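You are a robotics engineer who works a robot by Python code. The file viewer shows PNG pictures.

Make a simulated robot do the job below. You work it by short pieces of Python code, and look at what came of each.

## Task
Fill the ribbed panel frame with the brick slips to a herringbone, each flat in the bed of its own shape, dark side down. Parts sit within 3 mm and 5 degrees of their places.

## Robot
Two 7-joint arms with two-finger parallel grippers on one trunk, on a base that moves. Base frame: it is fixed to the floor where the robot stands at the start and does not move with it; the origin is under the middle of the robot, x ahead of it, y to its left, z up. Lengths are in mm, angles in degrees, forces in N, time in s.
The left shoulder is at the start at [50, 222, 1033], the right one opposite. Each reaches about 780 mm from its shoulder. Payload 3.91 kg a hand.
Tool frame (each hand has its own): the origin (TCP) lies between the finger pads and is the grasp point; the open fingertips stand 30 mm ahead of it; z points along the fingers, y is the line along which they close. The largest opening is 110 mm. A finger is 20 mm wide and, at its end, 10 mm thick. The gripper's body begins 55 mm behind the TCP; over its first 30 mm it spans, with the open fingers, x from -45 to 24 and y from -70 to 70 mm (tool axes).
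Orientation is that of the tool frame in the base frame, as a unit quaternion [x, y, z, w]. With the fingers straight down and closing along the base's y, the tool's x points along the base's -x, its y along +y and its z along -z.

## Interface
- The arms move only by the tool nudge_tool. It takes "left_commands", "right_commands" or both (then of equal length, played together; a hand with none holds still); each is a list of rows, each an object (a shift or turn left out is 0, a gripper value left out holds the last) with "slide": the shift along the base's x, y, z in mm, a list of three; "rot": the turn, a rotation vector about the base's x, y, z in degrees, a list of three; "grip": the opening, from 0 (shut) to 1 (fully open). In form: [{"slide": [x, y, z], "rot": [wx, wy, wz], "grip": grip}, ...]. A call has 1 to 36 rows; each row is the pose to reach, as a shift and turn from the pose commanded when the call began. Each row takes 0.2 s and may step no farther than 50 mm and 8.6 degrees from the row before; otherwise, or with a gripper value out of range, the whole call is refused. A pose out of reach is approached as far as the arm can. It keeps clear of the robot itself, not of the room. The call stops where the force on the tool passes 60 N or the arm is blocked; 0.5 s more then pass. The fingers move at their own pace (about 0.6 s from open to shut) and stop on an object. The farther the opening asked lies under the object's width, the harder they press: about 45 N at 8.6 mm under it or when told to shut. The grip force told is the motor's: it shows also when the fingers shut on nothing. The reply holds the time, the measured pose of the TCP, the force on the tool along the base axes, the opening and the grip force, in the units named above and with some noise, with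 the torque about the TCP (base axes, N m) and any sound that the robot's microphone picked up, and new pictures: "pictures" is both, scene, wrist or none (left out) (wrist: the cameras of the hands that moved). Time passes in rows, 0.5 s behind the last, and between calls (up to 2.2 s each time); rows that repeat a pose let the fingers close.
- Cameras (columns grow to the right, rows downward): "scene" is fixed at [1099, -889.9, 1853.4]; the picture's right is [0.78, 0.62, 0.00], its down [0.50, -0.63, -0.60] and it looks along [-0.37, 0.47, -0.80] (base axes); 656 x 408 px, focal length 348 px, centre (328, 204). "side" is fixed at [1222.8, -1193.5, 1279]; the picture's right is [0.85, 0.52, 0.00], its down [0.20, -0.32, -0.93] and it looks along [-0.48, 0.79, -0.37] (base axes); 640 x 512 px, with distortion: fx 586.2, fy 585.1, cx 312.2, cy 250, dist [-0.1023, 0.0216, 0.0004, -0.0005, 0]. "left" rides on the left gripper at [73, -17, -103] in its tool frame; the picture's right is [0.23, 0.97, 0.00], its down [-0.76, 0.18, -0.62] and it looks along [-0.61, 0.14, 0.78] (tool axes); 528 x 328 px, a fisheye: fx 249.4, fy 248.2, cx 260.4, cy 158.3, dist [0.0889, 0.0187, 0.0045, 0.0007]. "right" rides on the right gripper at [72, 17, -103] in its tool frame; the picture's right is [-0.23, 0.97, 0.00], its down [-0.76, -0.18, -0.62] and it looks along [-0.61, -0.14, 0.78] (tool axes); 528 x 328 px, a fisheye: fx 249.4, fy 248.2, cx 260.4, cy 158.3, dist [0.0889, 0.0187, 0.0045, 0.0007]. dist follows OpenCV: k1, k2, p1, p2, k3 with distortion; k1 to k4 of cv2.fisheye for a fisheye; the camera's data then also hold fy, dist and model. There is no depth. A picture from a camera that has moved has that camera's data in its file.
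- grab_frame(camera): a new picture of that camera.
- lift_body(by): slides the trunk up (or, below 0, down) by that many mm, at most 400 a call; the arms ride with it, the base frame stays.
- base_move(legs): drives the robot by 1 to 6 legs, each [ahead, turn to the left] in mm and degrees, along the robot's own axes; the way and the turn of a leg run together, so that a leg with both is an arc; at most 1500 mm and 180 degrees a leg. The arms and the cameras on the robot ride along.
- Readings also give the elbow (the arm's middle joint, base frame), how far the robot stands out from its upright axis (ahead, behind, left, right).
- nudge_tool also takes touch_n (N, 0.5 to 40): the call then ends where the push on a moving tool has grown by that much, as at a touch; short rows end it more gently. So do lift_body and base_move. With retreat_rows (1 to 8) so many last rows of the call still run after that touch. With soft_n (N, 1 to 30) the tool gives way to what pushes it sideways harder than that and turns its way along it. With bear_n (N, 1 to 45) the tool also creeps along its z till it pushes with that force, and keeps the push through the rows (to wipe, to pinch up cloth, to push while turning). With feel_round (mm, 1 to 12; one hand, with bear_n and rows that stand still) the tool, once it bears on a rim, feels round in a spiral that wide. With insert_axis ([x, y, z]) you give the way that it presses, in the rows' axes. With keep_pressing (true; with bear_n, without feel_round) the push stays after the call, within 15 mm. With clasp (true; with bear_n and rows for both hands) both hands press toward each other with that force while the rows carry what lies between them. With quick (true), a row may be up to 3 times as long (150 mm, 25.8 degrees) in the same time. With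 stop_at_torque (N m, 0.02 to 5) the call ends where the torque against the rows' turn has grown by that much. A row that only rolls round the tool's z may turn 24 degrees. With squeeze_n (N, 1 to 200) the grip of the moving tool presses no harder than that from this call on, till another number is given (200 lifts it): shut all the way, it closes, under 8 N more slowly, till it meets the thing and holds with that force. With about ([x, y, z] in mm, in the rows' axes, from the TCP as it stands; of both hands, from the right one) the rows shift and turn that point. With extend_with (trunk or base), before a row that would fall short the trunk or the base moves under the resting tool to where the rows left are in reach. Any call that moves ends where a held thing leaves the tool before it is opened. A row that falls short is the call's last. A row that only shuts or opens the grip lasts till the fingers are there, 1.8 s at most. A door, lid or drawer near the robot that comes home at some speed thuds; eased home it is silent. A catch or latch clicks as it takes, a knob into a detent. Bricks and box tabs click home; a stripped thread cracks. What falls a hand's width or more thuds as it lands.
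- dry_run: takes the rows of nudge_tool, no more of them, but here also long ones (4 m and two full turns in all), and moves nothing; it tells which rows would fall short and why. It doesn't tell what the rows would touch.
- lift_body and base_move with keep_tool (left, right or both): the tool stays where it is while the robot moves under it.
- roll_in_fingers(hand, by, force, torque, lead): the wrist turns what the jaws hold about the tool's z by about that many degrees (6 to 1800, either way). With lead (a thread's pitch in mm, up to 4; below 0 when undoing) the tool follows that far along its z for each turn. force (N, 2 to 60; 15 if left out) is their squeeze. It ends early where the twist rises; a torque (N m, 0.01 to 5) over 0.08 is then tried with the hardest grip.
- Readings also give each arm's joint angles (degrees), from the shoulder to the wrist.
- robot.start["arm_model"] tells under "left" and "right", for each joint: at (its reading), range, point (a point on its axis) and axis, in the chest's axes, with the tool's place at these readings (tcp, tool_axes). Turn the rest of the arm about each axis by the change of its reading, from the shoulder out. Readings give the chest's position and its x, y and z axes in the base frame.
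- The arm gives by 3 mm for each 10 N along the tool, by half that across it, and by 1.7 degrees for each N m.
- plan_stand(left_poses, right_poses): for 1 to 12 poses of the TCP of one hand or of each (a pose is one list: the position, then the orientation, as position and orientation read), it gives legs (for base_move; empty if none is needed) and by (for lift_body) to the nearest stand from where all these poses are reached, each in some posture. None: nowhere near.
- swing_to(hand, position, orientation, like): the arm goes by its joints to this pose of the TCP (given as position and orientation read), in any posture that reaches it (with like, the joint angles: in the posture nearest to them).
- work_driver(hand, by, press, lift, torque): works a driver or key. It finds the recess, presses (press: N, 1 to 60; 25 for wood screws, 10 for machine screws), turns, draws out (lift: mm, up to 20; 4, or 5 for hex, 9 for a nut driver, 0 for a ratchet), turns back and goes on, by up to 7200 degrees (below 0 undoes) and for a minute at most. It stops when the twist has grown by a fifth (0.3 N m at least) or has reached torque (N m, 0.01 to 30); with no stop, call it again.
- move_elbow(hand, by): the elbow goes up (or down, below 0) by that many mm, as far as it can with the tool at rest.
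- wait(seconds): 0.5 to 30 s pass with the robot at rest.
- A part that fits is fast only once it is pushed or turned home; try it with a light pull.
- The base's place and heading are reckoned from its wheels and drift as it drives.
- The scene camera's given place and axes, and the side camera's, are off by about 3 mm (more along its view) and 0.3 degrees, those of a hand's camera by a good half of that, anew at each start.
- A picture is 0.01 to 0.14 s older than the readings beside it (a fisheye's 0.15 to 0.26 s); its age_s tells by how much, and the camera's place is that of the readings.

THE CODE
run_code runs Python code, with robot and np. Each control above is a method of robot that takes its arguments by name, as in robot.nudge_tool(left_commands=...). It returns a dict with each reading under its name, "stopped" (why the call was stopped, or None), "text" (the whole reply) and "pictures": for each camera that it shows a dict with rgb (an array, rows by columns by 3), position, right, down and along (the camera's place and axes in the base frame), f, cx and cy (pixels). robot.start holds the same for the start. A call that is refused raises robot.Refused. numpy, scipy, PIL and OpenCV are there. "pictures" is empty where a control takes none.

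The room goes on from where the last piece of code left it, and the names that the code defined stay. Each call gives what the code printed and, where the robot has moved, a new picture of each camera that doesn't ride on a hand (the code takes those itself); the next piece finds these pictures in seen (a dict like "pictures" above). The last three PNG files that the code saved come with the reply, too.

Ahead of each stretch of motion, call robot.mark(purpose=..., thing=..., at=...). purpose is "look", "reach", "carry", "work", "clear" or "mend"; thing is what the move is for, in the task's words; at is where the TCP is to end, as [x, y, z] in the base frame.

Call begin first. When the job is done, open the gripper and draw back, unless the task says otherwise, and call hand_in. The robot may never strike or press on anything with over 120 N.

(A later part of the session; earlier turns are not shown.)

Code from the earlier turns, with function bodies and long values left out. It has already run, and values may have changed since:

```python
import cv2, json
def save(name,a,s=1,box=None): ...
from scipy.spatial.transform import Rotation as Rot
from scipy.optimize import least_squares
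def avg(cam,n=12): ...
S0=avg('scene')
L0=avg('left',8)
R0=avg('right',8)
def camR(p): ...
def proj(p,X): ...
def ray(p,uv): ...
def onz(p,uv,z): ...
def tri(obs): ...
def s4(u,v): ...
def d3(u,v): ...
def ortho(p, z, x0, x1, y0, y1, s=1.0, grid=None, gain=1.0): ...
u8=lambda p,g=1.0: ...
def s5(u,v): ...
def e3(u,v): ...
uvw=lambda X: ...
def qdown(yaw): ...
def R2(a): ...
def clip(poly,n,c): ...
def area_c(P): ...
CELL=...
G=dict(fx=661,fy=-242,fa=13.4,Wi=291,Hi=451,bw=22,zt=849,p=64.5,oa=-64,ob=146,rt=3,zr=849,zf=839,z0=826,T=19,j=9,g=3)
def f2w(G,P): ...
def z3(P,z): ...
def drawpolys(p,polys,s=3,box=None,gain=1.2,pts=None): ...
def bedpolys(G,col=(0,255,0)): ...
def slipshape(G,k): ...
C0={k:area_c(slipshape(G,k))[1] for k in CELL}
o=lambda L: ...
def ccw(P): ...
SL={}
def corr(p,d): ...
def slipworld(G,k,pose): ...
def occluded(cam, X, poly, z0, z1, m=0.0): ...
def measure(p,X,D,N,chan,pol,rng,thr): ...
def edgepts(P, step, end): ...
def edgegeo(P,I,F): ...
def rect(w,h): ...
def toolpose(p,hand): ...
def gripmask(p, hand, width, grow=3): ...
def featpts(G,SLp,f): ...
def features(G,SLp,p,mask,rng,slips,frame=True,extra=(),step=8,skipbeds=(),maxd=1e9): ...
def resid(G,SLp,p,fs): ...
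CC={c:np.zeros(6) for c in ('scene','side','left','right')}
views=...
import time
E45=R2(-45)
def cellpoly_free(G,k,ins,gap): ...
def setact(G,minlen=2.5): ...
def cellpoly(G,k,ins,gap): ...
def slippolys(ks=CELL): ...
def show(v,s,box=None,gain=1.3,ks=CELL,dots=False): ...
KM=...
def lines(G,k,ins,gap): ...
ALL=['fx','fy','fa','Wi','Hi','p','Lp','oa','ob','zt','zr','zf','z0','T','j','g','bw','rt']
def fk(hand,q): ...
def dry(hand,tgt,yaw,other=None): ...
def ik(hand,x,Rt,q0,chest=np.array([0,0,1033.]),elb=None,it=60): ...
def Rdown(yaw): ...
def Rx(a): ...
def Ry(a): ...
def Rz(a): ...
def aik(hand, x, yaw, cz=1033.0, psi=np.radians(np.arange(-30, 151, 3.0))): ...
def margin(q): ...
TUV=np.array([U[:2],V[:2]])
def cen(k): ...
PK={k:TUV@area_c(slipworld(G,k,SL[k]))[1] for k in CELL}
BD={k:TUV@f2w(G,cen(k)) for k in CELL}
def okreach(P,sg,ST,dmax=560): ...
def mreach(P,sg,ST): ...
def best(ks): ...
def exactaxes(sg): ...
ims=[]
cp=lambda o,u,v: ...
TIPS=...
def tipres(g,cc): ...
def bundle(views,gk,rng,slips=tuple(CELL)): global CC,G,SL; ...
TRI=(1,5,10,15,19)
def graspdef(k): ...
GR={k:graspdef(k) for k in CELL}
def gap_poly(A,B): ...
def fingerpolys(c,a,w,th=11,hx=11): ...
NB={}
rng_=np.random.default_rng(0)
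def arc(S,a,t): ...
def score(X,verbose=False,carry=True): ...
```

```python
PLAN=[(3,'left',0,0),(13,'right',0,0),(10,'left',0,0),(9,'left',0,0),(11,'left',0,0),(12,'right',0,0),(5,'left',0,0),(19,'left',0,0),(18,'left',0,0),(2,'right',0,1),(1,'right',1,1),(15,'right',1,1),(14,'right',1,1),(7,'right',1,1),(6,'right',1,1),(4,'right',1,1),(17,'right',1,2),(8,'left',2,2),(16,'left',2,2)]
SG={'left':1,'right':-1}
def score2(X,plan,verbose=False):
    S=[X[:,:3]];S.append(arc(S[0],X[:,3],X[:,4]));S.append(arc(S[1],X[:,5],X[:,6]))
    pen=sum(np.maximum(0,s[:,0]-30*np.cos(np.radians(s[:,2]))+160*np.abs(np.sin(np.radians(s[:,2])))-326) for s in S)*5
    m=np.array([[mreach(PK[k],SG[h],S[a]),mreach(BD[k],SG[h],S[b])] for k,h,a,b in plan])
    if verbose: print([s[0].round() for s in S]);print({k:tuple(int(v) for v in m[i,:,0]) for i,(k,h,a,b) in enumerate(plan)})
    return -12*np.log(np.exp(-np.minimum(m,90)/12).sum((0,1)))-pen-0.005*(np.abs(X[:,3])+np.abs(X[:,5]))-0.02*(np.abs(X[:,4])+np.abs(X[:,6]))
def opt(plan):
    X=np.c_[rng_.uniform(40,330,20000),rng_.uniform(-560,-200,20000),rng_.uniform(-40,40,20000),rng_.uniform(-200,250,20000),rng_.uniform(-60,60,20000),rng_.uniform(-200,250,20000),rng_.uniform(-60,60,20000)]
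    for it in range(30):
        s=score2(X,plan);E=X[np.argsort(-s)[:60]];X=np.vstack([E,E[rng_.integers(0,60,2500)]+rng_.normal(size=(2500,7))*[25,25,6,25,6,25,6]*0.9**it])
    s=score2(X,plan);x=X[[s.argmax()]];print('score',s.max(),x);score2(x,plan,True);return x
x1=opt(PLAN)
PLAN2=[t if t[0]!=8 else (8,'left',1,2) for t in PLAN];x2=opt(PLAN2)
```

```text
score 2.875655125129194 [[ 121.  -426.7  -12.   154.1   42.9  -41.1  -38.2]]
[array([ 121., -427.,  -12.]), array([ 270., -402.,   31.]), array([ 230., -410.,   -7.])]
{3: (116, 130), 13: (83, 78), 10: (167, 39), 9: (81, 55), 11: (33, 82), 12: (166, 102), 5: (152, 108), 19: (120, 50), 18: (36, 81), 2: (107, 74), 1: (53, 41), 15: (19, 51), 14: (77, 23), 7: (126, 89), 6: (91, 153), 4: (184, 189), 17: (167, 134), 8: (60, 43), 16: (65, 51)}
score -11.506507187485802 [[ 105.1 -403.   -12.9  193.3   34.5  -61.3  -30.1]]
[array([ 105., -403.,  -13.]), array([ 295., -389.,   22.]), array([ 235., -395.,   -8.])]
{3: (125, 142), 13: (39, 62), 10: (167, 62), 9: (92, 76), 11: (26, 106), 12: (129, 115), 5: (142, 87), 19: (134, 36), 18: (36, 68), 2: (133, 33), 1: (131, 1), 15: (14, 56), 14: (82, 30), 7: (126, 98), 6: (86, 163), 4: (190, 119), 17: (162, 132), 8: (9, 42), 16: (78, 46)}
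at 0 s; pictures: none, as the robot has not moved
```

```python
STD=[np.array([121.,-427,-12]),np.array([270.,-402,31]),np.array([230.,-410,-7])]
def stand_w(S): return np.r_[TUV.T@S[:2],S[2]+G['fa']]
def to_robot(B,xy,yaw): return (np.asarray(xy)-B[:2])@R2(B[2]),yaw-B[2]
wrap=lambda a:(a+180)%360-180
def jcentre(hand,xy,z=890):
    r=aik(hand,[xy[0],xy[1],z],0)
    if r is None: return None
    m=margin(r[0])[:,:6].min(1);i=np.argmin(np.where(m>8,np.abs(r[2]-70),1e3-m));c=-r[0][i,6]
    c=(c+20)%360-20
    return SG[hand]*c,r[0][i]
def pickpose(k): c,a,w=GR[k];return (c-C0[k])@R2(SL[k][2]).T+SL[k][:2],a+SL[k][2]
def bedpose(k,G_=None): g=G_ or G;c,a,w=GR[k];return f2w(g,c),a+g['fa']
def options(k,hand,Ba,Bb):
    xa,ya=to_robot(Ba,*pickpose(k));xb,yb=to_robot(Bb,*bedpose(k));ca=jcentre(hand,xa)[0];cb=jcentre(hand,xb)[0];O=[]
    for f in (0,180):
        for f2 in ((0,180) if k in (8,13) else (0,)):
            ja=wrap(ya+f-ca);jb=wrap(yb+f+f2-cb)
            pen=sum(max(0,abs(j)-125)**2/6 for j in (ja,jb))
            for x,y in ((xa,ya+f),(xb,yb+f+f2)):
                cam=x-95*np.array([np.cos(np.radians(y)),np.sin(np.radians(y))])
                if abs(cam[1])<300: pen+=max(0,175-cam[0])*5
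            O.append(dict(f=f,f2=f2,ya=ca+ja,yb=cb+jb,ja=ja,jb=jb,pen=pen,xa=xa,xb=xb))
    return O
def planyaw(plan,stands,start):
    out={}
    for hand in ('left','right'):
        st=[(0,start[hand],[])]
        for k,h,a,b in plan:
            if h!=hand: continue
            O=options(k,hand,stands[a],stands[b]);new=[]
            for o in O:
                c=min(((s[0]+(0 if s[1] is None else abs(o['ya']-s[1])),s[2]) for s in st),key=lambda t:t[0])
                new.append((c[0]+abs(o['yb']-o['ya'])+o['pen'],o['yb'],c[1]+[(k,o)]))
            st=new
        b=min(st,key=lambda t:t[0]);print(hand,'cost',round(b[0]))
        for k,o in b[2]:
            out[k]=o;print('  ',k,'flip',o['f'],o['f2'],'pick',o['xa'].round(),round(o['ya']),'j7',round(o['ja']),' place',o['xb'].round(),round(o['yb']),'j7',round(o['jb']),'pen',round(o['pen']))
    return out
SW=[stand_w(s) for s in STD];print(SW)
YP=planyaw(PLAN,SW,{'left':0,'right':None})
```

```text
[array([ 216.1, -387.6,    1.3]), array([ 355.4, -329. ,   44.3]), array([ 318.3, -346. ,    6.3])]
left cost 2153
   3 flip 0 0 pick [330. 633.] 102 j7 -98  place [413. 316.] 57 j7 -86 pen 0
   10 flip 180 0 pick [248. 594.] 325 j7 83  place [316. 121.] 102 j7 5 pen 0
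   9 flip 180 0 pick [161. 621.] 281 j7 18  place [344. 160.] 147 j7 39 pen 0
   11 flip 180 0 pick [194. 461.] 285 j7 26  place [339.  69.] 237 j7 142 pen 50
   5 flip 0 0 pick [463. 455.] 154 j7 -17  place [544. 316.] 102 j7 -56 pen 0
   19 flip 0 0 pick [346. 466.] 175 j7 10  place [366. -94.] 147 j7 54 pen 0
   18 flip 180 0 pick [447. 603.] 287 j7 85  place [436. -63.] 147 j7 40 pen 0
   8 flip 180 0 pick [517. 484.] 96 j7 -87  place [324. 125.] 142 j7 43 pen 0
   16 flip 0 0 pick [580. 270.] 126 j7 -32  place [489. -96.] -38 j7 -157 pen 175
right cost 1679
   13 flip 180 0 pick [ 546. -377.] -164 j7 4  place [489.  61.] -123 j7 -5 pen 0
   12 flip 180 0 pick [ 514. -228.] -78 j7 63  place [400.  43.] -123 j7 -23 pen 0
   2 flip 180 0 pick [ 400. -263.] -62 j7 70  place [299.  51.] -166 j7 -86 pen 0
   1 flip 180 0 pick [ 133. -664.] -276 j7 -6  place [275. 103.] -166 j7 -90 pen 0
   15 flip 180 0 pick [ 531. -512.] -306 j7 -114  place [ 326. -330.] -121 j7 16 pen 0
   14 flip 180 0 pick [ 246. -707.] -210 j7 8  place [ 310. -287.] -166 j7 -39 pen 0
   7 flip 180 0 pick [ 346. -613.] -218 j7 -23  place [ 371. -133.] -256 j7 -148 pen 90
   6 flip 0 0 pick [ 200. -523.] -320 j7 -64  place [ 435. -118.] -76 j7 40 pen 0
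   4 flip 180 0 pick [ 471. -302.] -121 j7 25  place [449. -45.] -166 j7 -53 pen 0
   17 flip 0 0 pick [ 449. -456.] -115 j7 55  place [ 414. -120.] -38 j7 75 pen 0
at 0 s; pictures: none, as the robot has not moved
```

```python
def legs_end(B,legs):
    S=np.array([B],float)
    for a,t in legs: S=arc(S,np.array([a]),np.array([t]))
    return S[0]
def f_(x): return legs_end([-1,-2.1,0.2],[[60,x[0]],[x[1],0],[60,x[2]]])-SW[0]
x=least_squares(f_,[-60,350,60]).x;legs=[[60,round(x[0],1)],[round(x[1]),0],[60,round(x[2],1)]];print(legs)
LOG=[]
robot.mark(purpose='reach',thing='brick slips (stand in front of the panel frame)',at=[611,-305,1076])
r=robot.base_move(legs=[[float(a),float(b)] for a,b in legs]);LOG.append(r);print(r['text'])
L1=avg('left',3);R1=avg('right',3)
save('a.png',np.vstack([drawpolys(corr(p,CC[h]),bedpolys(G)+slippolys(),2.5,(0,0,528,230),1.1) for h,p in (('left',L1),('right',R1))]))
for h,p in (('left',L1),('right',R1)): print(toolpose(p,h)[1],r[h+'_position'])
```

```text
[[60, np.float64(-69.2)], [345, 0], [60, np.float64(70.3)]]
time: 8.4
left_position: [603.1, -312.3, 1075.3]
left_orientation: [-0.003, 1.0, 0.0, 0.0]
left_contact_force: [-0.4, -0.1, 0.8]
left_moment: [0.01, 0.0, -0.05]
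left_gripper_width: 110.3
left_finger_force: 0.0
left_joint angles: [113.5, 23.4, -76.0, 89.8, -66.8, 112.1, -106.1]
left_elbow: [511.8, -64.0, 1150.6]
right_position: [435.0, -549.6, 1159.0]
right_orientation: [-0.002, 1.0, 0.001, 0.001]
right_contact_force: [-0.3, 0.6, -0.2]
right_moment: [0.01, 0.0, 0.0]
right_gripper_width: 110.1
right_finger_force: 0.0
right_joint angles: [-1.3, 141.9, 55.2, 110.6, -22.1, 100.5, -123.2]
right_elbow: [274.6, -780.1, 1276.3]
trunk travel left (down, up): [-275.0, 207.0]
robot x, y, heading: [208.5, -388.7, 0.3]
stands out: [442.0, 293.0, 389.0, 463.0]
chest position: [208.3, -387.7, 1034.6]
chest axes: [[1.0, 0.0038, 0.0001], [-0.0038, 1.0, 0.0], [-0.0001, 0.0, 1.0]]
[ 604.1 -312.1 1075.6] [603.1, -312.3, 1075.3]
[ 434.1 -549.9 1159.4] [435.0, -549.6, 1159.0]
at 8 s; pictures: scene, side, a.png
```

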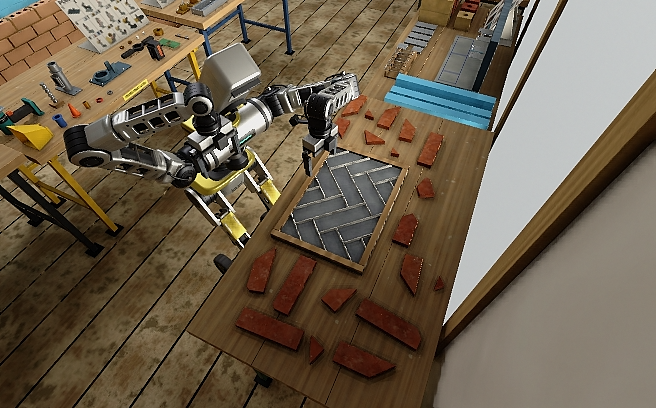

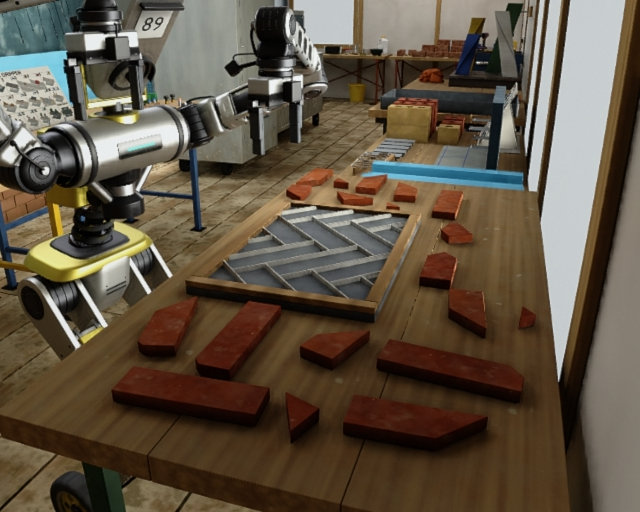

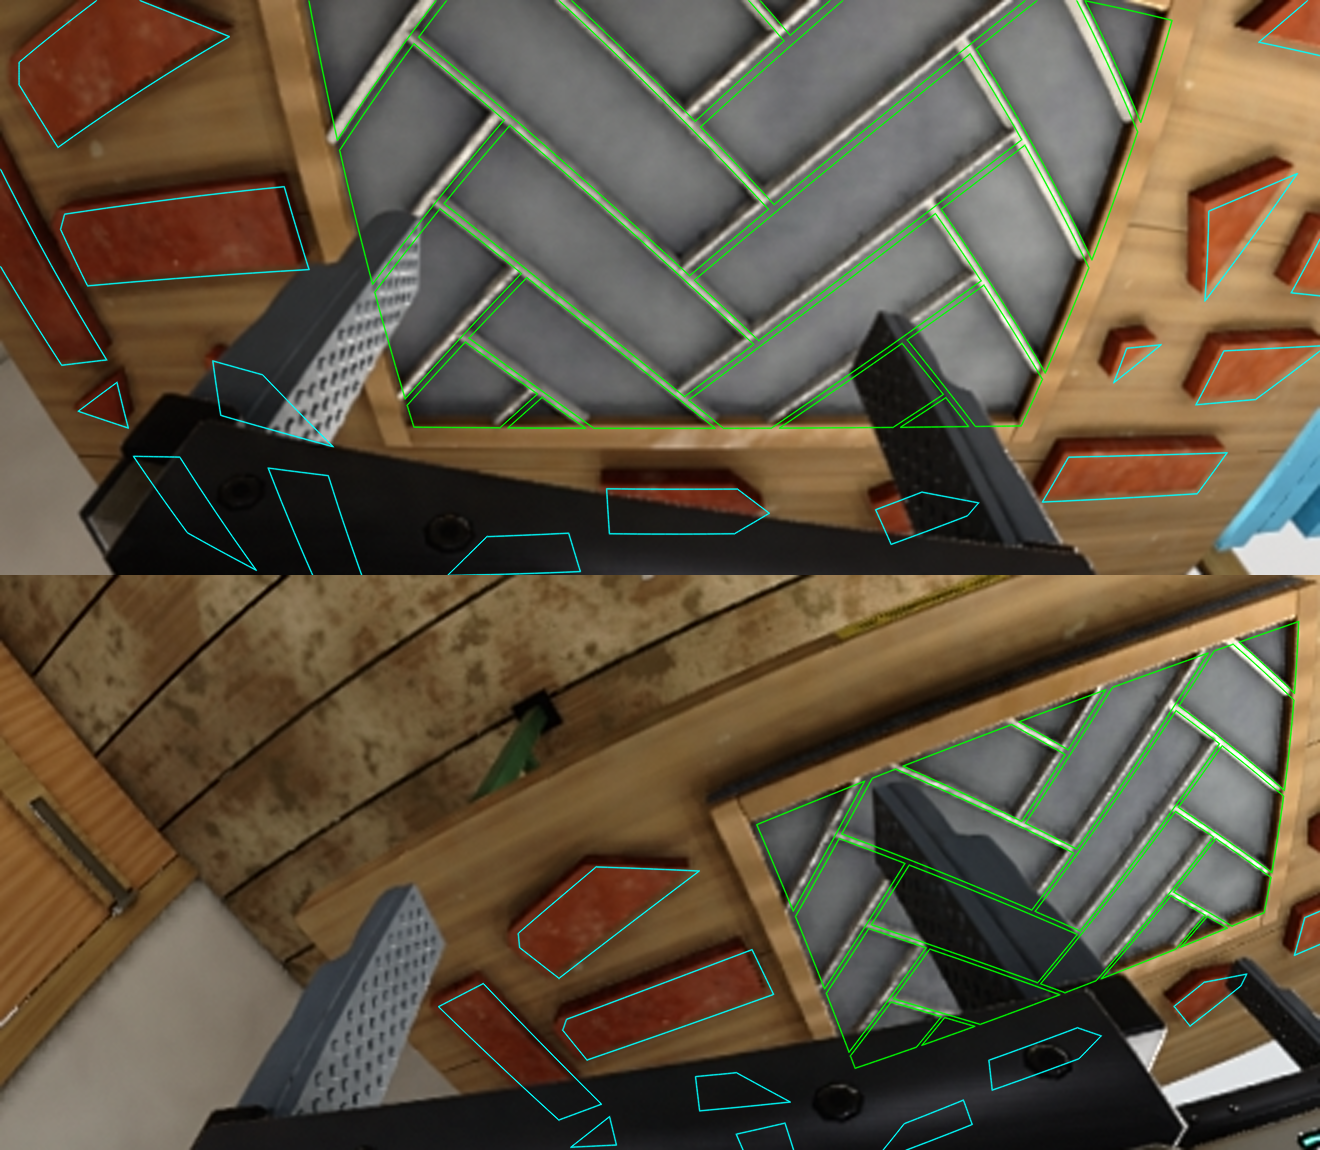

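```python
lib3=r'''
PIV=np.array([650.,-240.])
def odoT(o):
    R=Rot.from_euler('z',o[2],degrees=True).as_matrix();pv=np.r_[PIV,0];return R,pv-R@pv+np.r_[o[:2],0]
def movecam(p,R,t):
    q=dict(p);q['position']=R@p['position']+t
    for k in ('right','down','along'): q[k]=R@np.asarray(p[k])
    return q
def wcam(p,c,o,cc=None): return movecam(corr(p,(cc or CC)[c]),*odoT(o))
def robust_solve(fun,x,its=3,c=1.5):
    x=np.array(x,float)
    for it in range(its):
        r,pr=fun(x);J=[]
        for i in range(len(x)):
            y=x.copy();y[i]+=1e-3;a,b=fun(y);J.append(np.r_[a-r,b-pr]/1e-3)
        J=np.array(J).T;dx=np.zeros(len(x))
        for _ in range(8):
            rr=r+J[:len(r)]@dx;w=np.r_[1/np.sqrt(1+(rr/c)**2),np.ones(len(pr))]
            A=J*w[:,None];H=A.T@A+1e-3*np.eye(len(x));dx=-np.linalg.solve(H,A.T@(np.r_[r,pr]*w))
        x=x+dx
        if np.abs(dx).max()<.2: break
    return x,np.sqrt(np.diag(np.linalg.inv(H)))
def deltaT(d,pv):
    R=Rot.from_rotvec(np.radians(d[3:6])).as_matrix();return R,pv-R@pv+d[:3]
def fitcam(pc,mask,G_,SL_,slips,frame,pv,sig,rngs,extra=(),maxd=1e9,keep=None,step=8):
    # rigid shift of the camera (about pv) that brings the model onto the picture
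    d=np.zeros(6);sig=np.array(sig,float);pv=np.array(pv,float)
    for rng in rngs:
        fs=features(G_,SL_,movecam(pc,*deltaT(d,pv)),mask,rng,slips,frame,extra,step=step,maxd=maxd)
        if keep: fs=[f for f in fs if keep(f)]
        if not fs: return d,np.full(6,99.),[],99
        X=np.vstack([featpts(G_,SL_,f)[0] for f in fs]);q=np.vstack([f['q'] for f in fs]);n=np.vstack([f['n'] for f in fs]);w=np.concatenate([np.full(len(f['q']),f['w']) for f in fs])
        sc=max(.3,rng*.2);fun=lambda x:(((proj(movecam(pc,*deltaT(x,pv)),X)-q)*n).sum(1)*w/sc,x/sig*2)
        d,sd=robust_solve(fun,d)
    return d,sd*2,fs,np.median(np.abs(fun(d)[0]))*sc
def placedprisms(skip=None): return [(slipworld(G,k,SL[k]),G['zf'],G['zf']+G['T']) for k in CELL if WHERE[k]=='bed' and k!=skip]
def ontable(): return [k for k in CELL if WHERE[k]=='table']
def compose(o,d,pv):
    R,t=odoT(o);R2_,t2=deltaT(np.array([d[0],d[1],0,0,0,d[5]]),np.array(pv,float));Rn=R2_@R;tn=R2_@t+t2
    return np.r_[(Rn@np.r_[PIV,0]+tn)[:2]-PIV,np.degrees(np.arctan2(Rn[1,0],Rn[0,0]))]
def bundle2(views,gk,rng,slips):
    global G,SL0,CC,ODOS
    for v in views: v['fs']=features(G,SL0,wcam(v['p'],v['c'],ODOS[v['o']]),v['mask'],rng,v['slips'],True,v.get('extra',()),step=10)
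    cams=list(CC);og=sorted({v['o'] for v in views}-{0})
    def un(x):
        g=dict(G);g.update(zip(gk,x[:len(gk)]));o=len(gk)
        s=dict(SL0);s.update({k:x[o+3*i:o+3*i+3] for i,k in enumerate(slips)});o+=3*len(slips)
        cc={c:x[o+6*i:o+6*i+6] for i,c in enumerate(cams)};o+=6*len(cams)
        od=dict(ODOS);od.update({c:x[o+3*i:o+3*i+3] for i,c in enumerate(og)});return g,s,cc,od
    x=np.concatenate([[G[k] for k in gk]]+[SL0[k] for k in slips]+[CC[c] for c in cams]+[ODOS[c] for c in og])
    def fun(x):
        g,s,cc,od=un(x);r=[resid(g,s,wcam(v['p'],v['c'],od[v['o']],cc),v['fs'])/0.3 for v in views]
        return np.concatenate(r),np.concatenate([cc[c]/np.array([3,3,4,.3,.3,.3])*(1.7 if c in('left','right') else 1)*3 for c in cams]+[tipres(g,cc)])
    x,sd=robust_solve(fun,x,2);G,SL0,CC,ODOS=un(x)
    for v in views:
        r=resid(G,SL0,wcam(v['p'],v['c'],ODOS[v['o']]),v['fs']);print(v['c'],len(r),round(np.median(np.abs(r)),2),end='; ')
    print();print({k:round(float(G[k]),2) for k in gk})
    for k in CELL:
        if WHERE[k]=='table': SL[k]=SL0[k].copy()
'''
exec(lib3)
WHERE={k:'table' for k in CELL};SL0={k:SL[k].copy() for k in CELL};ODOS={0:np.zeros(3)}
for v in views: v['o']=0;v['slips']=list(CELL)
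mL=gripmask(L1,'left',113,2);mR=gripmask(R1,'right',113,2);mR[:,488:][140:]=True
pv=[650,-240,845]
d,sd,fs,med=fitcam(corr(L1,CC['left']),mL,G,SL,list(CELL),True,pv,[20,20,.01,.001,.001,2],(7,5,3,1.5));print(d,med,len(fs))
ODOS[1]=compose(np.zeros(3),d,pv);print(ODOS)
d,sd,fs,med=fitcam(wcam(R1,'right',ODOS[1]),mR,G,SL,list(CELL),True,pv,[20,20,.01,.001,.001,2],(3,1.5));print(np.array2string(d,precision=2),med,len(fs))
views+=[dict(c='left',p=L1,mask=mL,o=1,slips=list(CELL)),dict(c='right',p=R1,mask=mR,o=1,slips=list(CELL))]
t0=time.time()
for _ in range(2): bundle2(views,ALL+['hy'],1.5,list(CELL))
print(time.time()-t0,ODOS)
for c in CC: print(c,np.array2string(CC[c],precision=2))
save('a.png',drawpolys(wcam(L1,'left',ODOS[1]),bedpolys(G)+slippolys(),3,(0,0,528,230),1.1))
save('b.png',u8(L1,1.2),8,(180,0,380,120))
```

```text
[ 3.1  7.   0.   0.   0.  -0.1] 0.18299415124827287 48
{0: array([0., 0., 0.]), 1: array([ 3.1,  7. , -0.1])}
[ 0.58 -0.6  -0.    0.    0.    0.1 ] 0.14399126711832383 29
scene 691 0.1; side 1325 0.08; left 395 0.09; right 306 0.07; left 629 0.1; right 375 0.15; 
{'fx': 658.92, 'fy': -241.59, 'fa': 13.3, 'Wi': 294.57, 'Hi': 459.67, 'p': 64.92, 'Lp': 201.87, 'oa': -67.38, 'ob': 154.93, 'zt': 849.46, 'zr': 847.28, 'zf': 837.82, 'z0': 822.46, 'T': 19.33, 'j': 8.55, 'g': 1.71, 'bw': 21.36, 'rt': 3.72, 'hy': 57.28}
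scene 691 0.1; side 1328 0.08; left 399 0.09; right 308 0.07; left 637 0.1; right 380 0.14; 
{'fx': 658.92, 'fy': -241.6, 'fa': 13.3, 'Wi': 294.57, 'Hi': 459.66, 'p': 64.92, 'Lp': 201.89, 'oa': -67.38, 'ob': 154.94, 'zt': 849.48, 'zr': 847.31, 'zf': 837.86, 'z0': 822.48, 'T': 19.32, 'j': 8.55, 'g': 1.71, 'bw': 21.35, 'rt': 3.68, 'hy': 57.28}
29.29042935371399 {0: array([0., 0., 0.]), 1: array([ 3.4,  6.1, -0.1])}
scene [-0.75  0.43 -4.76 -0.06  0.02 -0.08]
side [-1.49 -0.32 -4.9   0.11 -0.1  -0.08]
left [-0.19 -0.14  0.66 -0.08 -0.18 -0.15]
right [ 1.94 -0.28 -0.54  0.1  -0.18  0.14]
at 8 s; pictures: a.png, b.png
```

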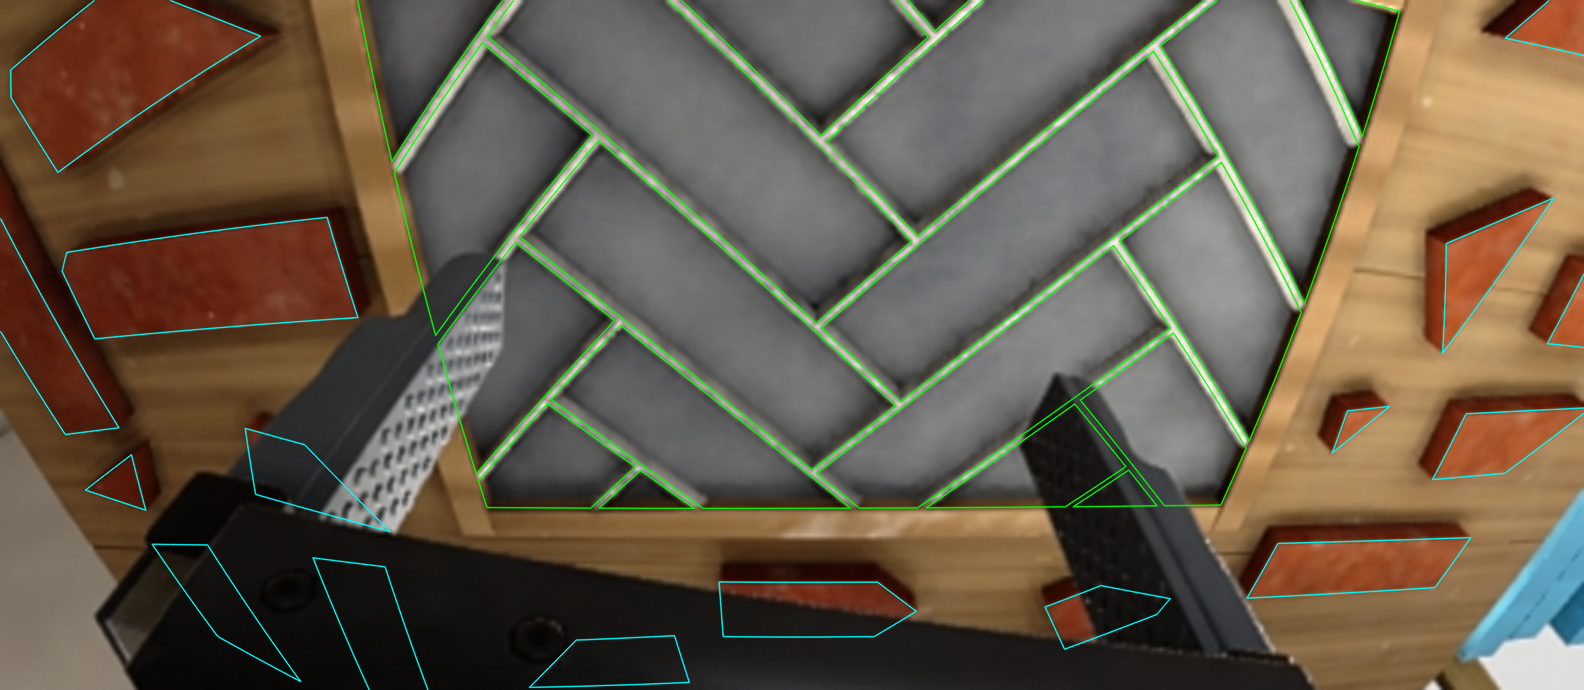

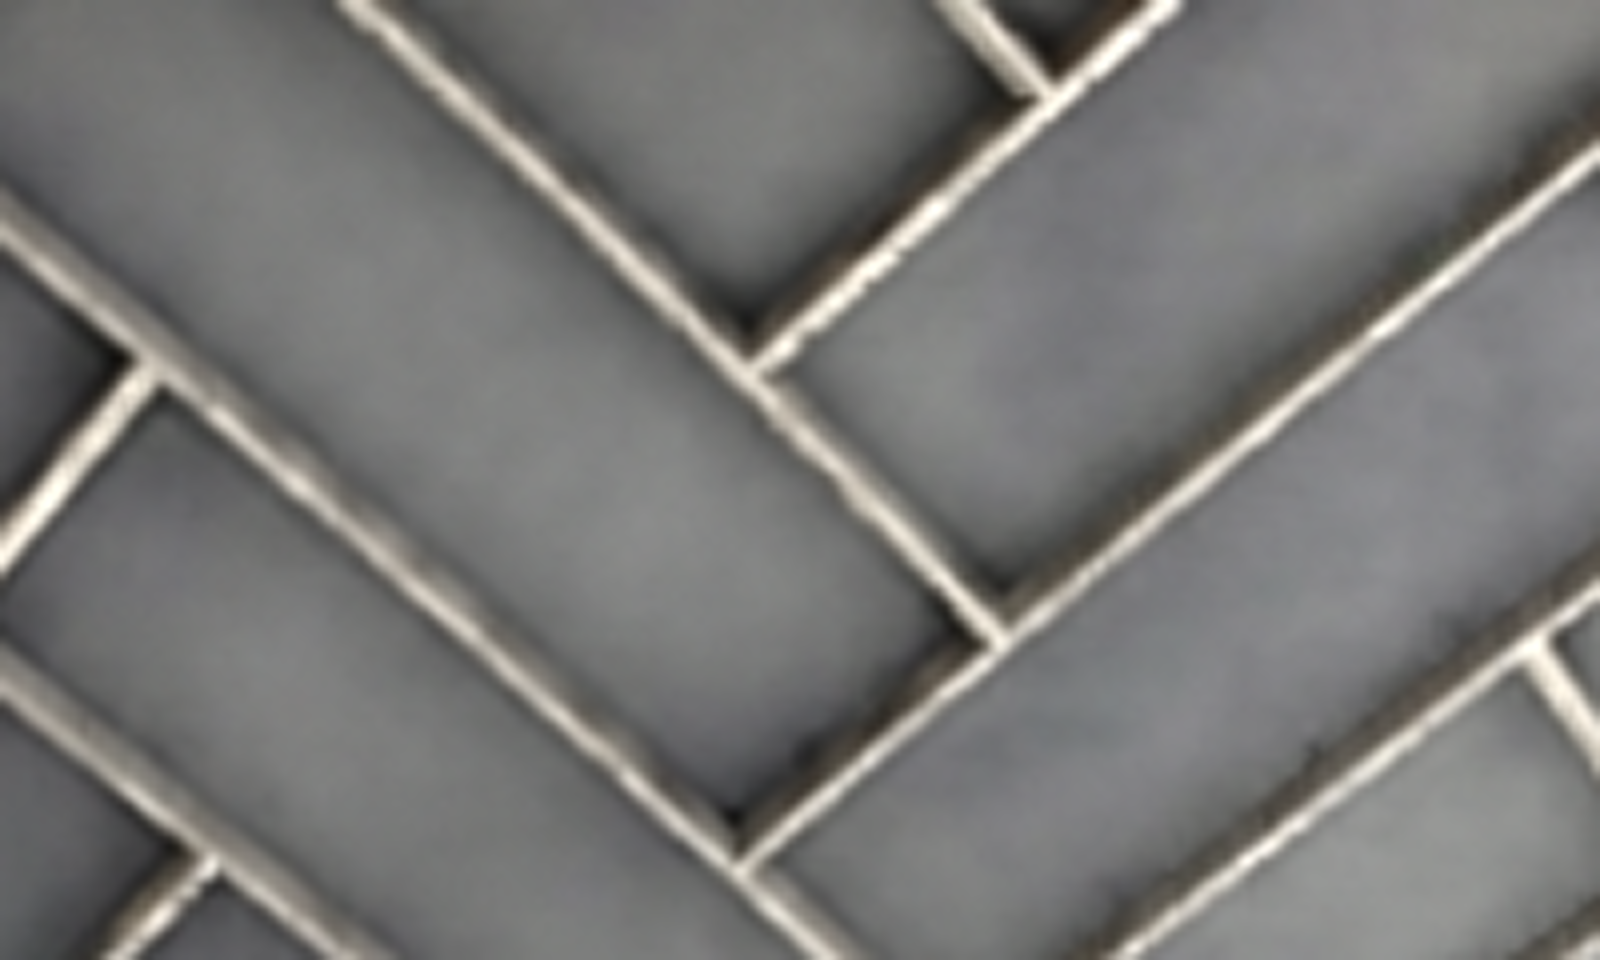

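```python
lib4=r'''
OI=1;YAW={'left':0.3,'right':0.2};GRIP={'left':1.0,'right':1.0};LAST={};PIC={}
def snap(hand,n=2):
    PIC[hand]=avg(hand,n);return PIC[hand]
def tool_w(hand,p=None):
    Rt,t=toolpose(p or PIC[hand],hand);R,tt=odoT(ODOS[OI]);Rw=R@Rt;x=R@t+tt
    M=Rw@Rdown(0).T;y=np.degrees(np.arctan2(M[1,0]-M[0,1],M[0,0]+M[1,1]));y=YAW[hand]+wrap(y-YAW[hand])
    return x,Rw,y
def tilt_of(Rw): return np.degrees(np.arcsin(Rw[:2,2]))
def base_w():
    b=np.array(BASE);R,t=odoT(ODOS[OI]);return np.r_[(R@np.r_[b[:2],0]+t)[:2],b[2]+ODOS[OI][2]]
def ease(t,a=.3):
    # smooth start and stop, steady middle
    t=np.clip(t,0,1);g=np.linspace(0,1,201);v=np.minimum(1,np.minimum(g,1-g)/a);v=np.sin(v*np.pi/2)**1.5
    s=np.r_[0,np.cumsum(v[1:]+v[:-1])];return np.interp(t,g,s/s[-1])
def mrob(hand,xy):
    x=xy[...,0];y=SG[hand]*xy[...,1];r=np.hypot(x-50,y-222)
    return np.min([r-245,np.maximum(x-225,np.minimum(y-400,x-80))],0)
def curve(hand,a,b):
    B=base_w();s=np.linspace(0,1,60)[:,None];ra,rb=[to_robot(B,q,0)[0] for q in (a,b)]
    need=min(55,mrob(hand,ra)-1,mrob(hand,rb)-1);sh=np.array([50,222*SG[hand]]);m=(ra+rb)/2;o=(m-sh)/np.linalg.norm(m-sh)
    for k in np.arange(0,400,10):
        P=(1-s)**2*ra+2*s*(1-s)*(m+k*o)+s**2*rb
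        if mrob(hand,P).min()>=need: break
    P=P@R2(B[2]).T+B[:2];L=np.r_[0,np.cumsum(np.linalg.norm(np.diff(P,axis=0),axis=1))]+np.arange(60)*1e-9
    return lambda u:np.stack([np.interp(u*L[-1],L,P[:,i]) for i in (0,1)],-1)
def mkrows(hand,X,Y,Gp=None,tiltfix=None):
    x0,Rw,y0=tool_w(hand);R,_=odoT(ODOS[OI]);E=Rot.from_matrix(Rdown(y0)@Rw.T).as_rotvec();rows=[];n=len(X)
    for i in range(n):
        fr=(i+1)/n if tiltfix is None else tiltfix[i];a=Y[i]-y0
        rv=(Rot.from_euler('z',a,degrees=True)*Rot.from_rotvec(E*fr)).as_rotvec(degrees=True)
        if abs(a)>150:
            ax=rv/np.linalg.norm(rv);an=np.linalg.norm(rv)
            if ax[2]*a<0: ax,an=-ax,360-an
            rv=ax*an
        row=dict(slide=np.round(R.T@(X[i]-x0),2).tolist(),rot=np.round(R.T@rv,3).tolist())
        if Gp is not None: row['grip']=float(np.clip(round(Gp[i],4),0,1))
        rows.append(row)
    return rows
def travel(hand,xy,z,yaw,zmid=None,grip=None,lift=0,vmax=42,wmax=8.0,start=None):
    x0,_,y0=start or tool_w(hand);c=curve(hand,x0[:2],np.asarray(xy,float))
    for n in range(3,80):
        i=np.arange(1,n+1);u=ease((i-lift*.55)/(n-lift*.55),min(.4,4/n))
        if zmid is None: Z=x0[2]+(z-x0[2])*u
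        else: Z=x0[2]+(zmid-x0[2])*ease(i/max(lift,1),.45)+(z-zmid)*ease((i-(n-4))/4,.45)
        X=np.c_[c(u),Z];Y=y0+(yaw-y0)*u
        if n>=lift+3 and np.linalg.norm(np.diff(np.vstack([x0,X]),axis=0),axis=1).max()<=vmax and np.abs(np.diff(np.r_[y0,Y])).max()<=wmax: break
    Gp=None if grip is None else GRIP[hand]+(grip-GRIP[hand])*np.clip(i/(n*.6),0,1)
    return X,Y,Gp
def drycheck(hand,rows):
    t=robot.dry_run(**{hand+'_commands':rows})['text'];return t
def go(hand,X,Y,Gp=None,check=True,tiltfix=None,**kw):
    global BASE
    rows=mkrows(hand,X,Y,Gp,tiltfix)
    if check:
        t=drycheck(hand,rows)
        if 'every row' not in t: raise RuntimeError('dry run: '+t)
    r=robot.nudge_tool(**{hand+'_commands':rows},**kw);LAST[hand]=r;LOG.append({k:v for k,v in r.items() if k!='pictures'})
    YAW[hand]=Y[-1]
    if Gp is not None: GRIP[hand]=Gp[-1]
    snap(hand);x,Rw,y=tool_w(hand);YAW[hand]=y
    extra=[l for l in r['text'].split('\n') if not any(l.startswith(s) for s in ('time','left_','right_','trunk','robot x','stands','chest'))]
    print('  %s %d rows t=%.1f err'%(hand,len(rows),r['time']),np.array2string(np.r_[x-X[-1],y-Y[-1]],precision=2),'tilt',np.array2string(tilt_of(Rw),precision=2),'F',r[hand+'_contact_force'],'w',r[hand+'_gripper_width'],r[hand+'_finger_force'],'q',np.round(r[hand+'_joint angles']).astype(int),'elb z',r[hand+'_elbow'][2],'chest z',r['chest position'][2],r['stopped'] or '',*extra)
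    return r
def rep(x):
    R,t=odoT(ODOS[OI]);return np.round(R.T@(np.asarray(x,float)-t),1).tolist()
DEPTH=6.5;ZH=921.
def name(k): return 'brick slip for bed %d'%k
def pickyaw(k,hand,f):
    xy,a=pickpose(k);B=base_w();c=jcentre(hand,to_robot(B,xy,0)[0])[0]+B[2];return c+wrap(a+f-c)
def reach(k,hand,f,z=None):
    xy,_=pickpose(k);z=z or ZH;y=pickyaw(k,hand,f)
    robot.mark(purpose='reach',thing=name(k),at=rep(np.r_[xy,G['z0']+G['T']+30-DEPTH]))
    return go(hand,*travel(hand,xy,z,y,grip=(GR[k][2]+24)/110))
'''
exec(lib4)
BASE=[208.5,-388.4,0.25]
snap('left');snap('right');print(tool_w('left')[::2],tool_w('right')[::2],base_w())
SW[0]=base_w();YP=planyaw(PLAN,SW,{'left':0,'right':None})
xy,_=pickpose(3);X,Y,Gp=travel('left',xy,ZH,pickyaw(3,'left',0),grip=80/110);print(np.c_[X,Y,Gp*110]);print(drycheck('left',mkrows('left',X,Y,Gp)))
```

```text
(array([ 607.4, -306. , 1075.6]), np.float64(0.14687761493171364)) (array([ 437. , -543.5, 1159.4]), np.float64(0.12404945413034058)) [ 211.6 -381.6    0.1]
left cost 2159
   3 flip 0 0 pick [322. 634.] 103 j7 -97  place [412. 318.] 58 j7 -85 pen 0
   10 flip 180 0 pick [240. 593.] 326 j7 83  place [319. 121.] 103 j7 6 pen 0
   9 flip 180 0 pick [153. 619.] 283 j7 15  place [346. 161.] 148 j7 40 pen 0
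   11 flip 180 0 pick [189. 459.] 286 j7 27  place [343.  70.] 238 j7 143 pen 52
   5 flip 0 0 pick [459. 458.] 156 j7 -15  place [543. 320.] 103 j7 -55 pen 0
   19 flip 0 0 pick [341. 467.] 176 j7 11  place [372. -93.] 148 j7 54 pen 0
   18 flip 180 0 pick [440. 607.] 288 j7 86  place [442. -61.] 148 j7 40 pen 0
   8 flip 180 0 pick [518. 484.] 96 j7 -87  place [324. 124.] 142 j7 43 pen 0
   16 flip 0 0 pick [581. 270.] 127 j7 -32  place [489. -96.] -38 j7 -158 pen 177
right cost 1680
   13 flip 180 0 pick [ 558. -374.] -163 j7 7  place [493.  65.] -122 j7 -3 pen 0
   12 flip 180 0 pick [ 524. -225.] -77 j7 66  place [404.  45.] -122 j7 -21 pen 0
   2 flip 180 0 pick [ 410. -262.] -60 j7 73  place [299.  51.] -166 j7 -86 pen 0
   1 flip 180 0 pick [ 132. -666.] -276 j7 -6  place [276. 102.] -166 j7 -90 pen 0
   15 flip 180 0 pick [ 532. -513.] -306 j7 -113  place [ 326. -330.] -121 j7 16 pen 0
   14 flip 180 0 pick [ 246. -709.] -210 j7 9  place [ 310. -288.] -166 j7 -39 pen 0
   7 flip 180 0 pick [ 346. -614.] -218 j7 -22  place [ 371. -133.] -256 j7 -148 pen 89
   6 flip 0 0 pick [ 199. -525.] -320 j7 -64  place [ 435. -119.] -76 j7 40 pen 0
   4 flip 180 0 pick [ 471. -303.] -121 j7 25  place [449. -45.] -166 j7 -53 pen 0
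   17 flip 0 0 pick [ 449. -457.] -115 j7 55  place [ 414. -120.] -38 j7 75 pen 0
[[ 606.9 -302.2 1074.5    0.8  107.2]
 [ 604.7 -286.2 1070.1    3.8  104.4]
 [ 600.8 -257.  1062.1    9.2  101.7]
 [ 595.7 -219.8 1051.8   16.    98.9]
 [ 590.5 -181.1 1041.1   23.2   96.1]
 [ 585.2 -142.3 1030.4   30.3   93.3]
 [ 580.  -103.6 1019.7   37.5   90.6]
 [ 574.8  -64.9 1009.    44.6   87.8]
 [ 569.5  -26.2  998.3   51.8   85. ]
 [ 564.3   12.6  987.6   58.9   82.2]
 [ 559.    51.3  976.9   66.    80. ]
 [ 553.8   90.   966.2   73.2   80. ]
 [ 548.5  128.8  955.5   80.3   80. ]
 [ 543.3  167.5  944.8   87.5   80. ]
 [ 538.2  204.7  934.5   94.3   80. ]
 [ 534.3  233.9  926.5   99.7   80. ]
 [ 532.1  249.9  922.   102.7   80. ]
 [ 531.6  253.7  921.   103.4   80. ]]
every row is in reach
at 8 s; pictures: scene, side
```

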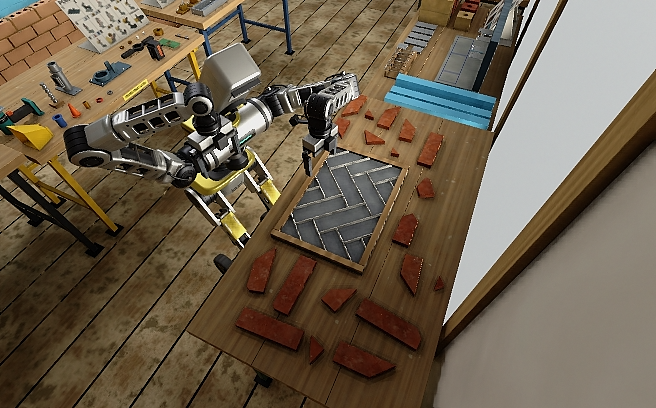

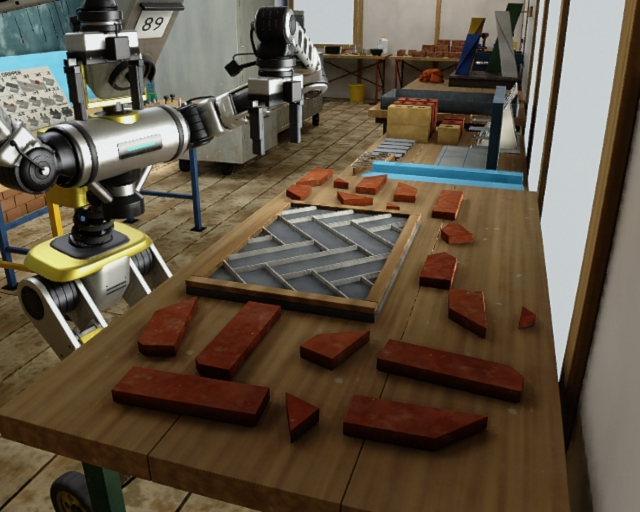

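```python
reach(3,'left',0)
def width(hand): return LAST[hand][hand+'_gripper_width']
def measure_pick(k,hand,showit=True):
    p=PIC[hand];m=gripmask(p,hand,width(hand)+3,2);pc=wcam(p,hand,ODOS[OI]);xy,a=pickpose(k);pv=np.r_[xy,G['z0']+G['T']]
    others=[(slipworld(G,j,SL[j]),G['z0'],G['z0']+G['T']) for j in ontable() if j!=k]
    d6,sd6,fs,med=fitcam(pc,m,G,SL,ontable(),True,pv,[5,5,3,.3,.3,1],(5,3,1.5),placedprisms(),maxd=380)
    print('  all: ',np.array2string(d6,precision=2),'n',sum(len(f['q']) for f in fs),'med',round(med,2))
    d,sd,fs,med=fitcam(pc,m,G,SL,[k],False,pv,[5,5,.3,.02,.02,3],(6,3,1.5),others,step=5)
    print('  slip:',np.array2string(d,precision=2),'sd',np.array2string(sd[[0,1,5]],precision=2),'n',sum(len(f['q']) for f in fs),'med',round(med,2))
    # the slip as this camera sees it
    R,t=deltaT(np.array([d[0],d[1],0,0,0,d[5]]),pv);c=R.T@(np.r_[SL[k][:2],0]-t);SL[k]=np.r_[c[:2],SL[k][2]-d[5]]
    VW.append(dict(c=hand,p=p,mask=m,o=OI,slips=ontable(),extra=placedprisms(),tag=('pick',k)))
    if showit: save('a.png',drawpolys(pc,slippolys([k]),2.5,(0,0,528,230),1.1,np.vstack([f['q'] for f in fs])))
    return d,sd,med
VW=[]
measure_pick(3,'left')
print(LAST['left']['left_position'],toolpose(PIC['left'],'left')[1])
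```

```text
left 18 rows t=12.3 err [-3.    0.53 -0.99  0.04] tilt [-0.32 -0.16] F [0.2, 0.6, 0.2] w 79.7 0.1 q [109  91 -93  71 -95 105 -97] elb z 1039.2 chest z 1034.9  left joints allow a turn about the tool's z of: [70.0, -260.0]
  all:  [-3.71 -0.81  0.36  0.18 -0.21  0.07] n 216 med 0.15
  slip: [-3.92  0.14 -0.39  0.    0.    0.13] sd [0.09 0.3  0.09] n 106 med 0.15
[526.1, 247.7, 921.1] [524.3 247.9 920. ]
at 12 s; pictures: scene, side, a.png
```

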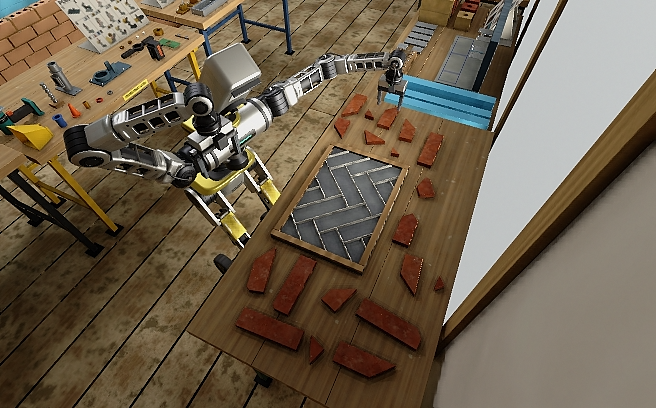

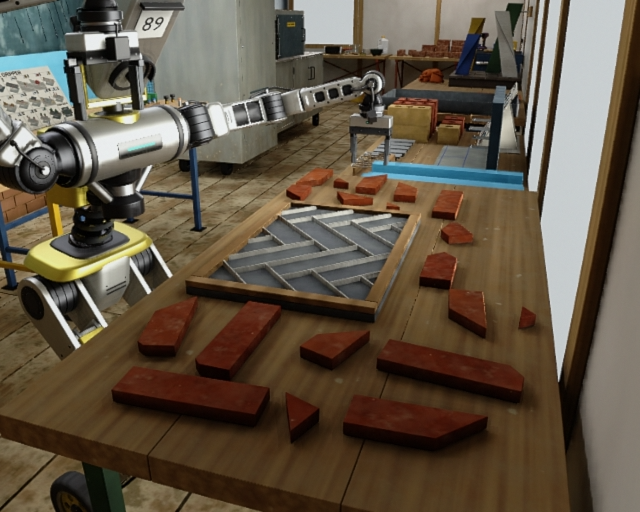

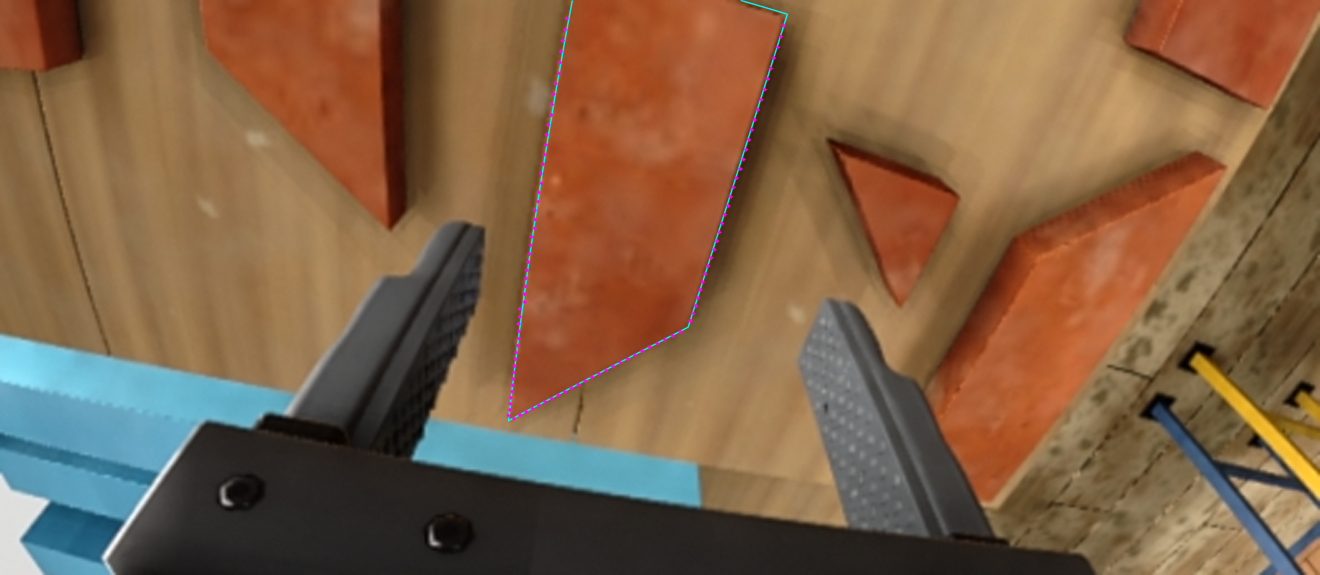

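```python
VW.pop();SL[3]=SL0[3].copy()
for i in range(3):
    g=robot.grab_frame(camera='left');p=g['pictures']['left'];x,Rw,y=tool_w('left',p);print(g['text'][:200],p['age_s'],x,y,np.array2string(tilt_of(Rw),precision=2))
snap('left');measure_pick(3,'left')
print(LAST['left']['text'])
q=LAST['left']['left_joint angles'];x,R,P,A=fk('left',q);print(np.array(LAST['left']['chest axes']).T@x+LAST['left']['chest position'])
```

```text
taken 0.202 [528.6 254.2 920. ] 103.40762390992477 [-0.32 -0.16]
taken 0.202 [528.6 254.2 920. ] 103.40762390992477 [-0.32 -0.16]
taken 0.202 [528.6 254.2 920. ] 103.40762390992477 [-0.32 -0.16]
  all:  [-3.7  -0.81  0.37  0.17 -0.21  0.06] n 216 med 0.15
  slip: [-3.91  0.16 -0.37  0.   -0.    0.11] sd [0.09 0.3  0.09] n 106 med 0.17
time: 12.3
left_position: [526.1, 247.7, 921.1]
left_orientation: [0.786, -0.618, -0.001, 0.003]
left_contact_force: [0.2, 0.6, 0.2]
left_moment: [-0.01, 0.0, 0.02]
left_gripper_width: 79.7
left_finger_force: 0.1
left_joint angles: [109.0, 90.6, -93.0, 71.4, -95.4, 105.3, -96.6]
left_elbow: [274.2, 132.5, 1039.2]
right_position: [435.2, -549.6, 1158.9]
right_orientation: [-0.002, 1.0, 0.001, 0.001]
right_contact_force: [0.8, 0.0, -0.3]
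right_moment: [0.01, 0.0, 0.03]
right_gripper_width: 110.1
right_finger_force: 0.1
right_joint angles: [-1.3, 141.9, 55.2, 110.7, -22.1, 100.5, -123.2]
right_elbow: [274.6, -780.1, 1276.3]
left joints allow a turn about the tool's z of: [70.0, -260.0]
trunk travel left (down, up): [-275.0, 207.0]
robot x, y, heading: [208.6, -388.7, 0.3]
stands out: [381.0, 293.0, 681.0, 464.0]
chest position: [208.6, -387.7, 1034.9]
chest axes: [[1.0, 0.0041, -0.0002], [-0.0041, 1.0, 0.0], [0.0002, 0.0, 1.0]]
[526.7 246.9 922.4]
at 12 s; pictures: a.png
```

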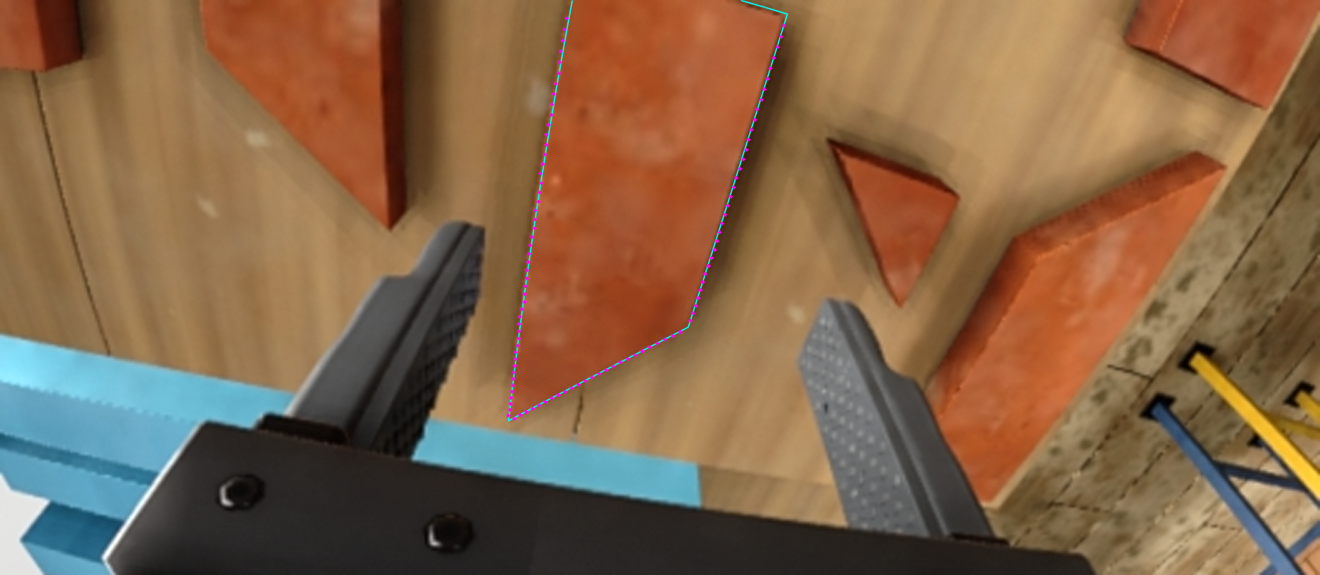

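```python
VW.pop();SL[3]=SL0[3].copy()
r=robot.wait(seconds=0.5);print(r['time'],r['left_position'],r['left_orientation'],r['left_joint angles'],r['robot x, y, heading'])
p=snap('left');x,Rw,y=tool_w('left',p);print(x,y,np.array2string(tilt_of(Rw),precision=2),toolpose(p,'left')[1])
measure_pick(3,'left')
```

```text
12.8 [526.1, 247.4, 921.2] [0.785, -0.619, -0.001, 0.002] [109.0, 90.6, -93.0, 71.5, -95.4, 105.3, -96.5] [208.6, -388.7, 0.3]
[528.6 253.9 920.1] 103.35700842320072 [-0.32 -0.1 ] [524.3 247.7 920.1]
  all:  [-2.9  -0.41 -0.04  0.05 -0.02  0.16] n 216 med 0.16
  slip: [-2.98  0.11 -0.47  0.   -0.    0.31] sd [0.1  0.3  0.09] n 106 med 0.22
at 13 s; pictures: scene, side, a.png
```

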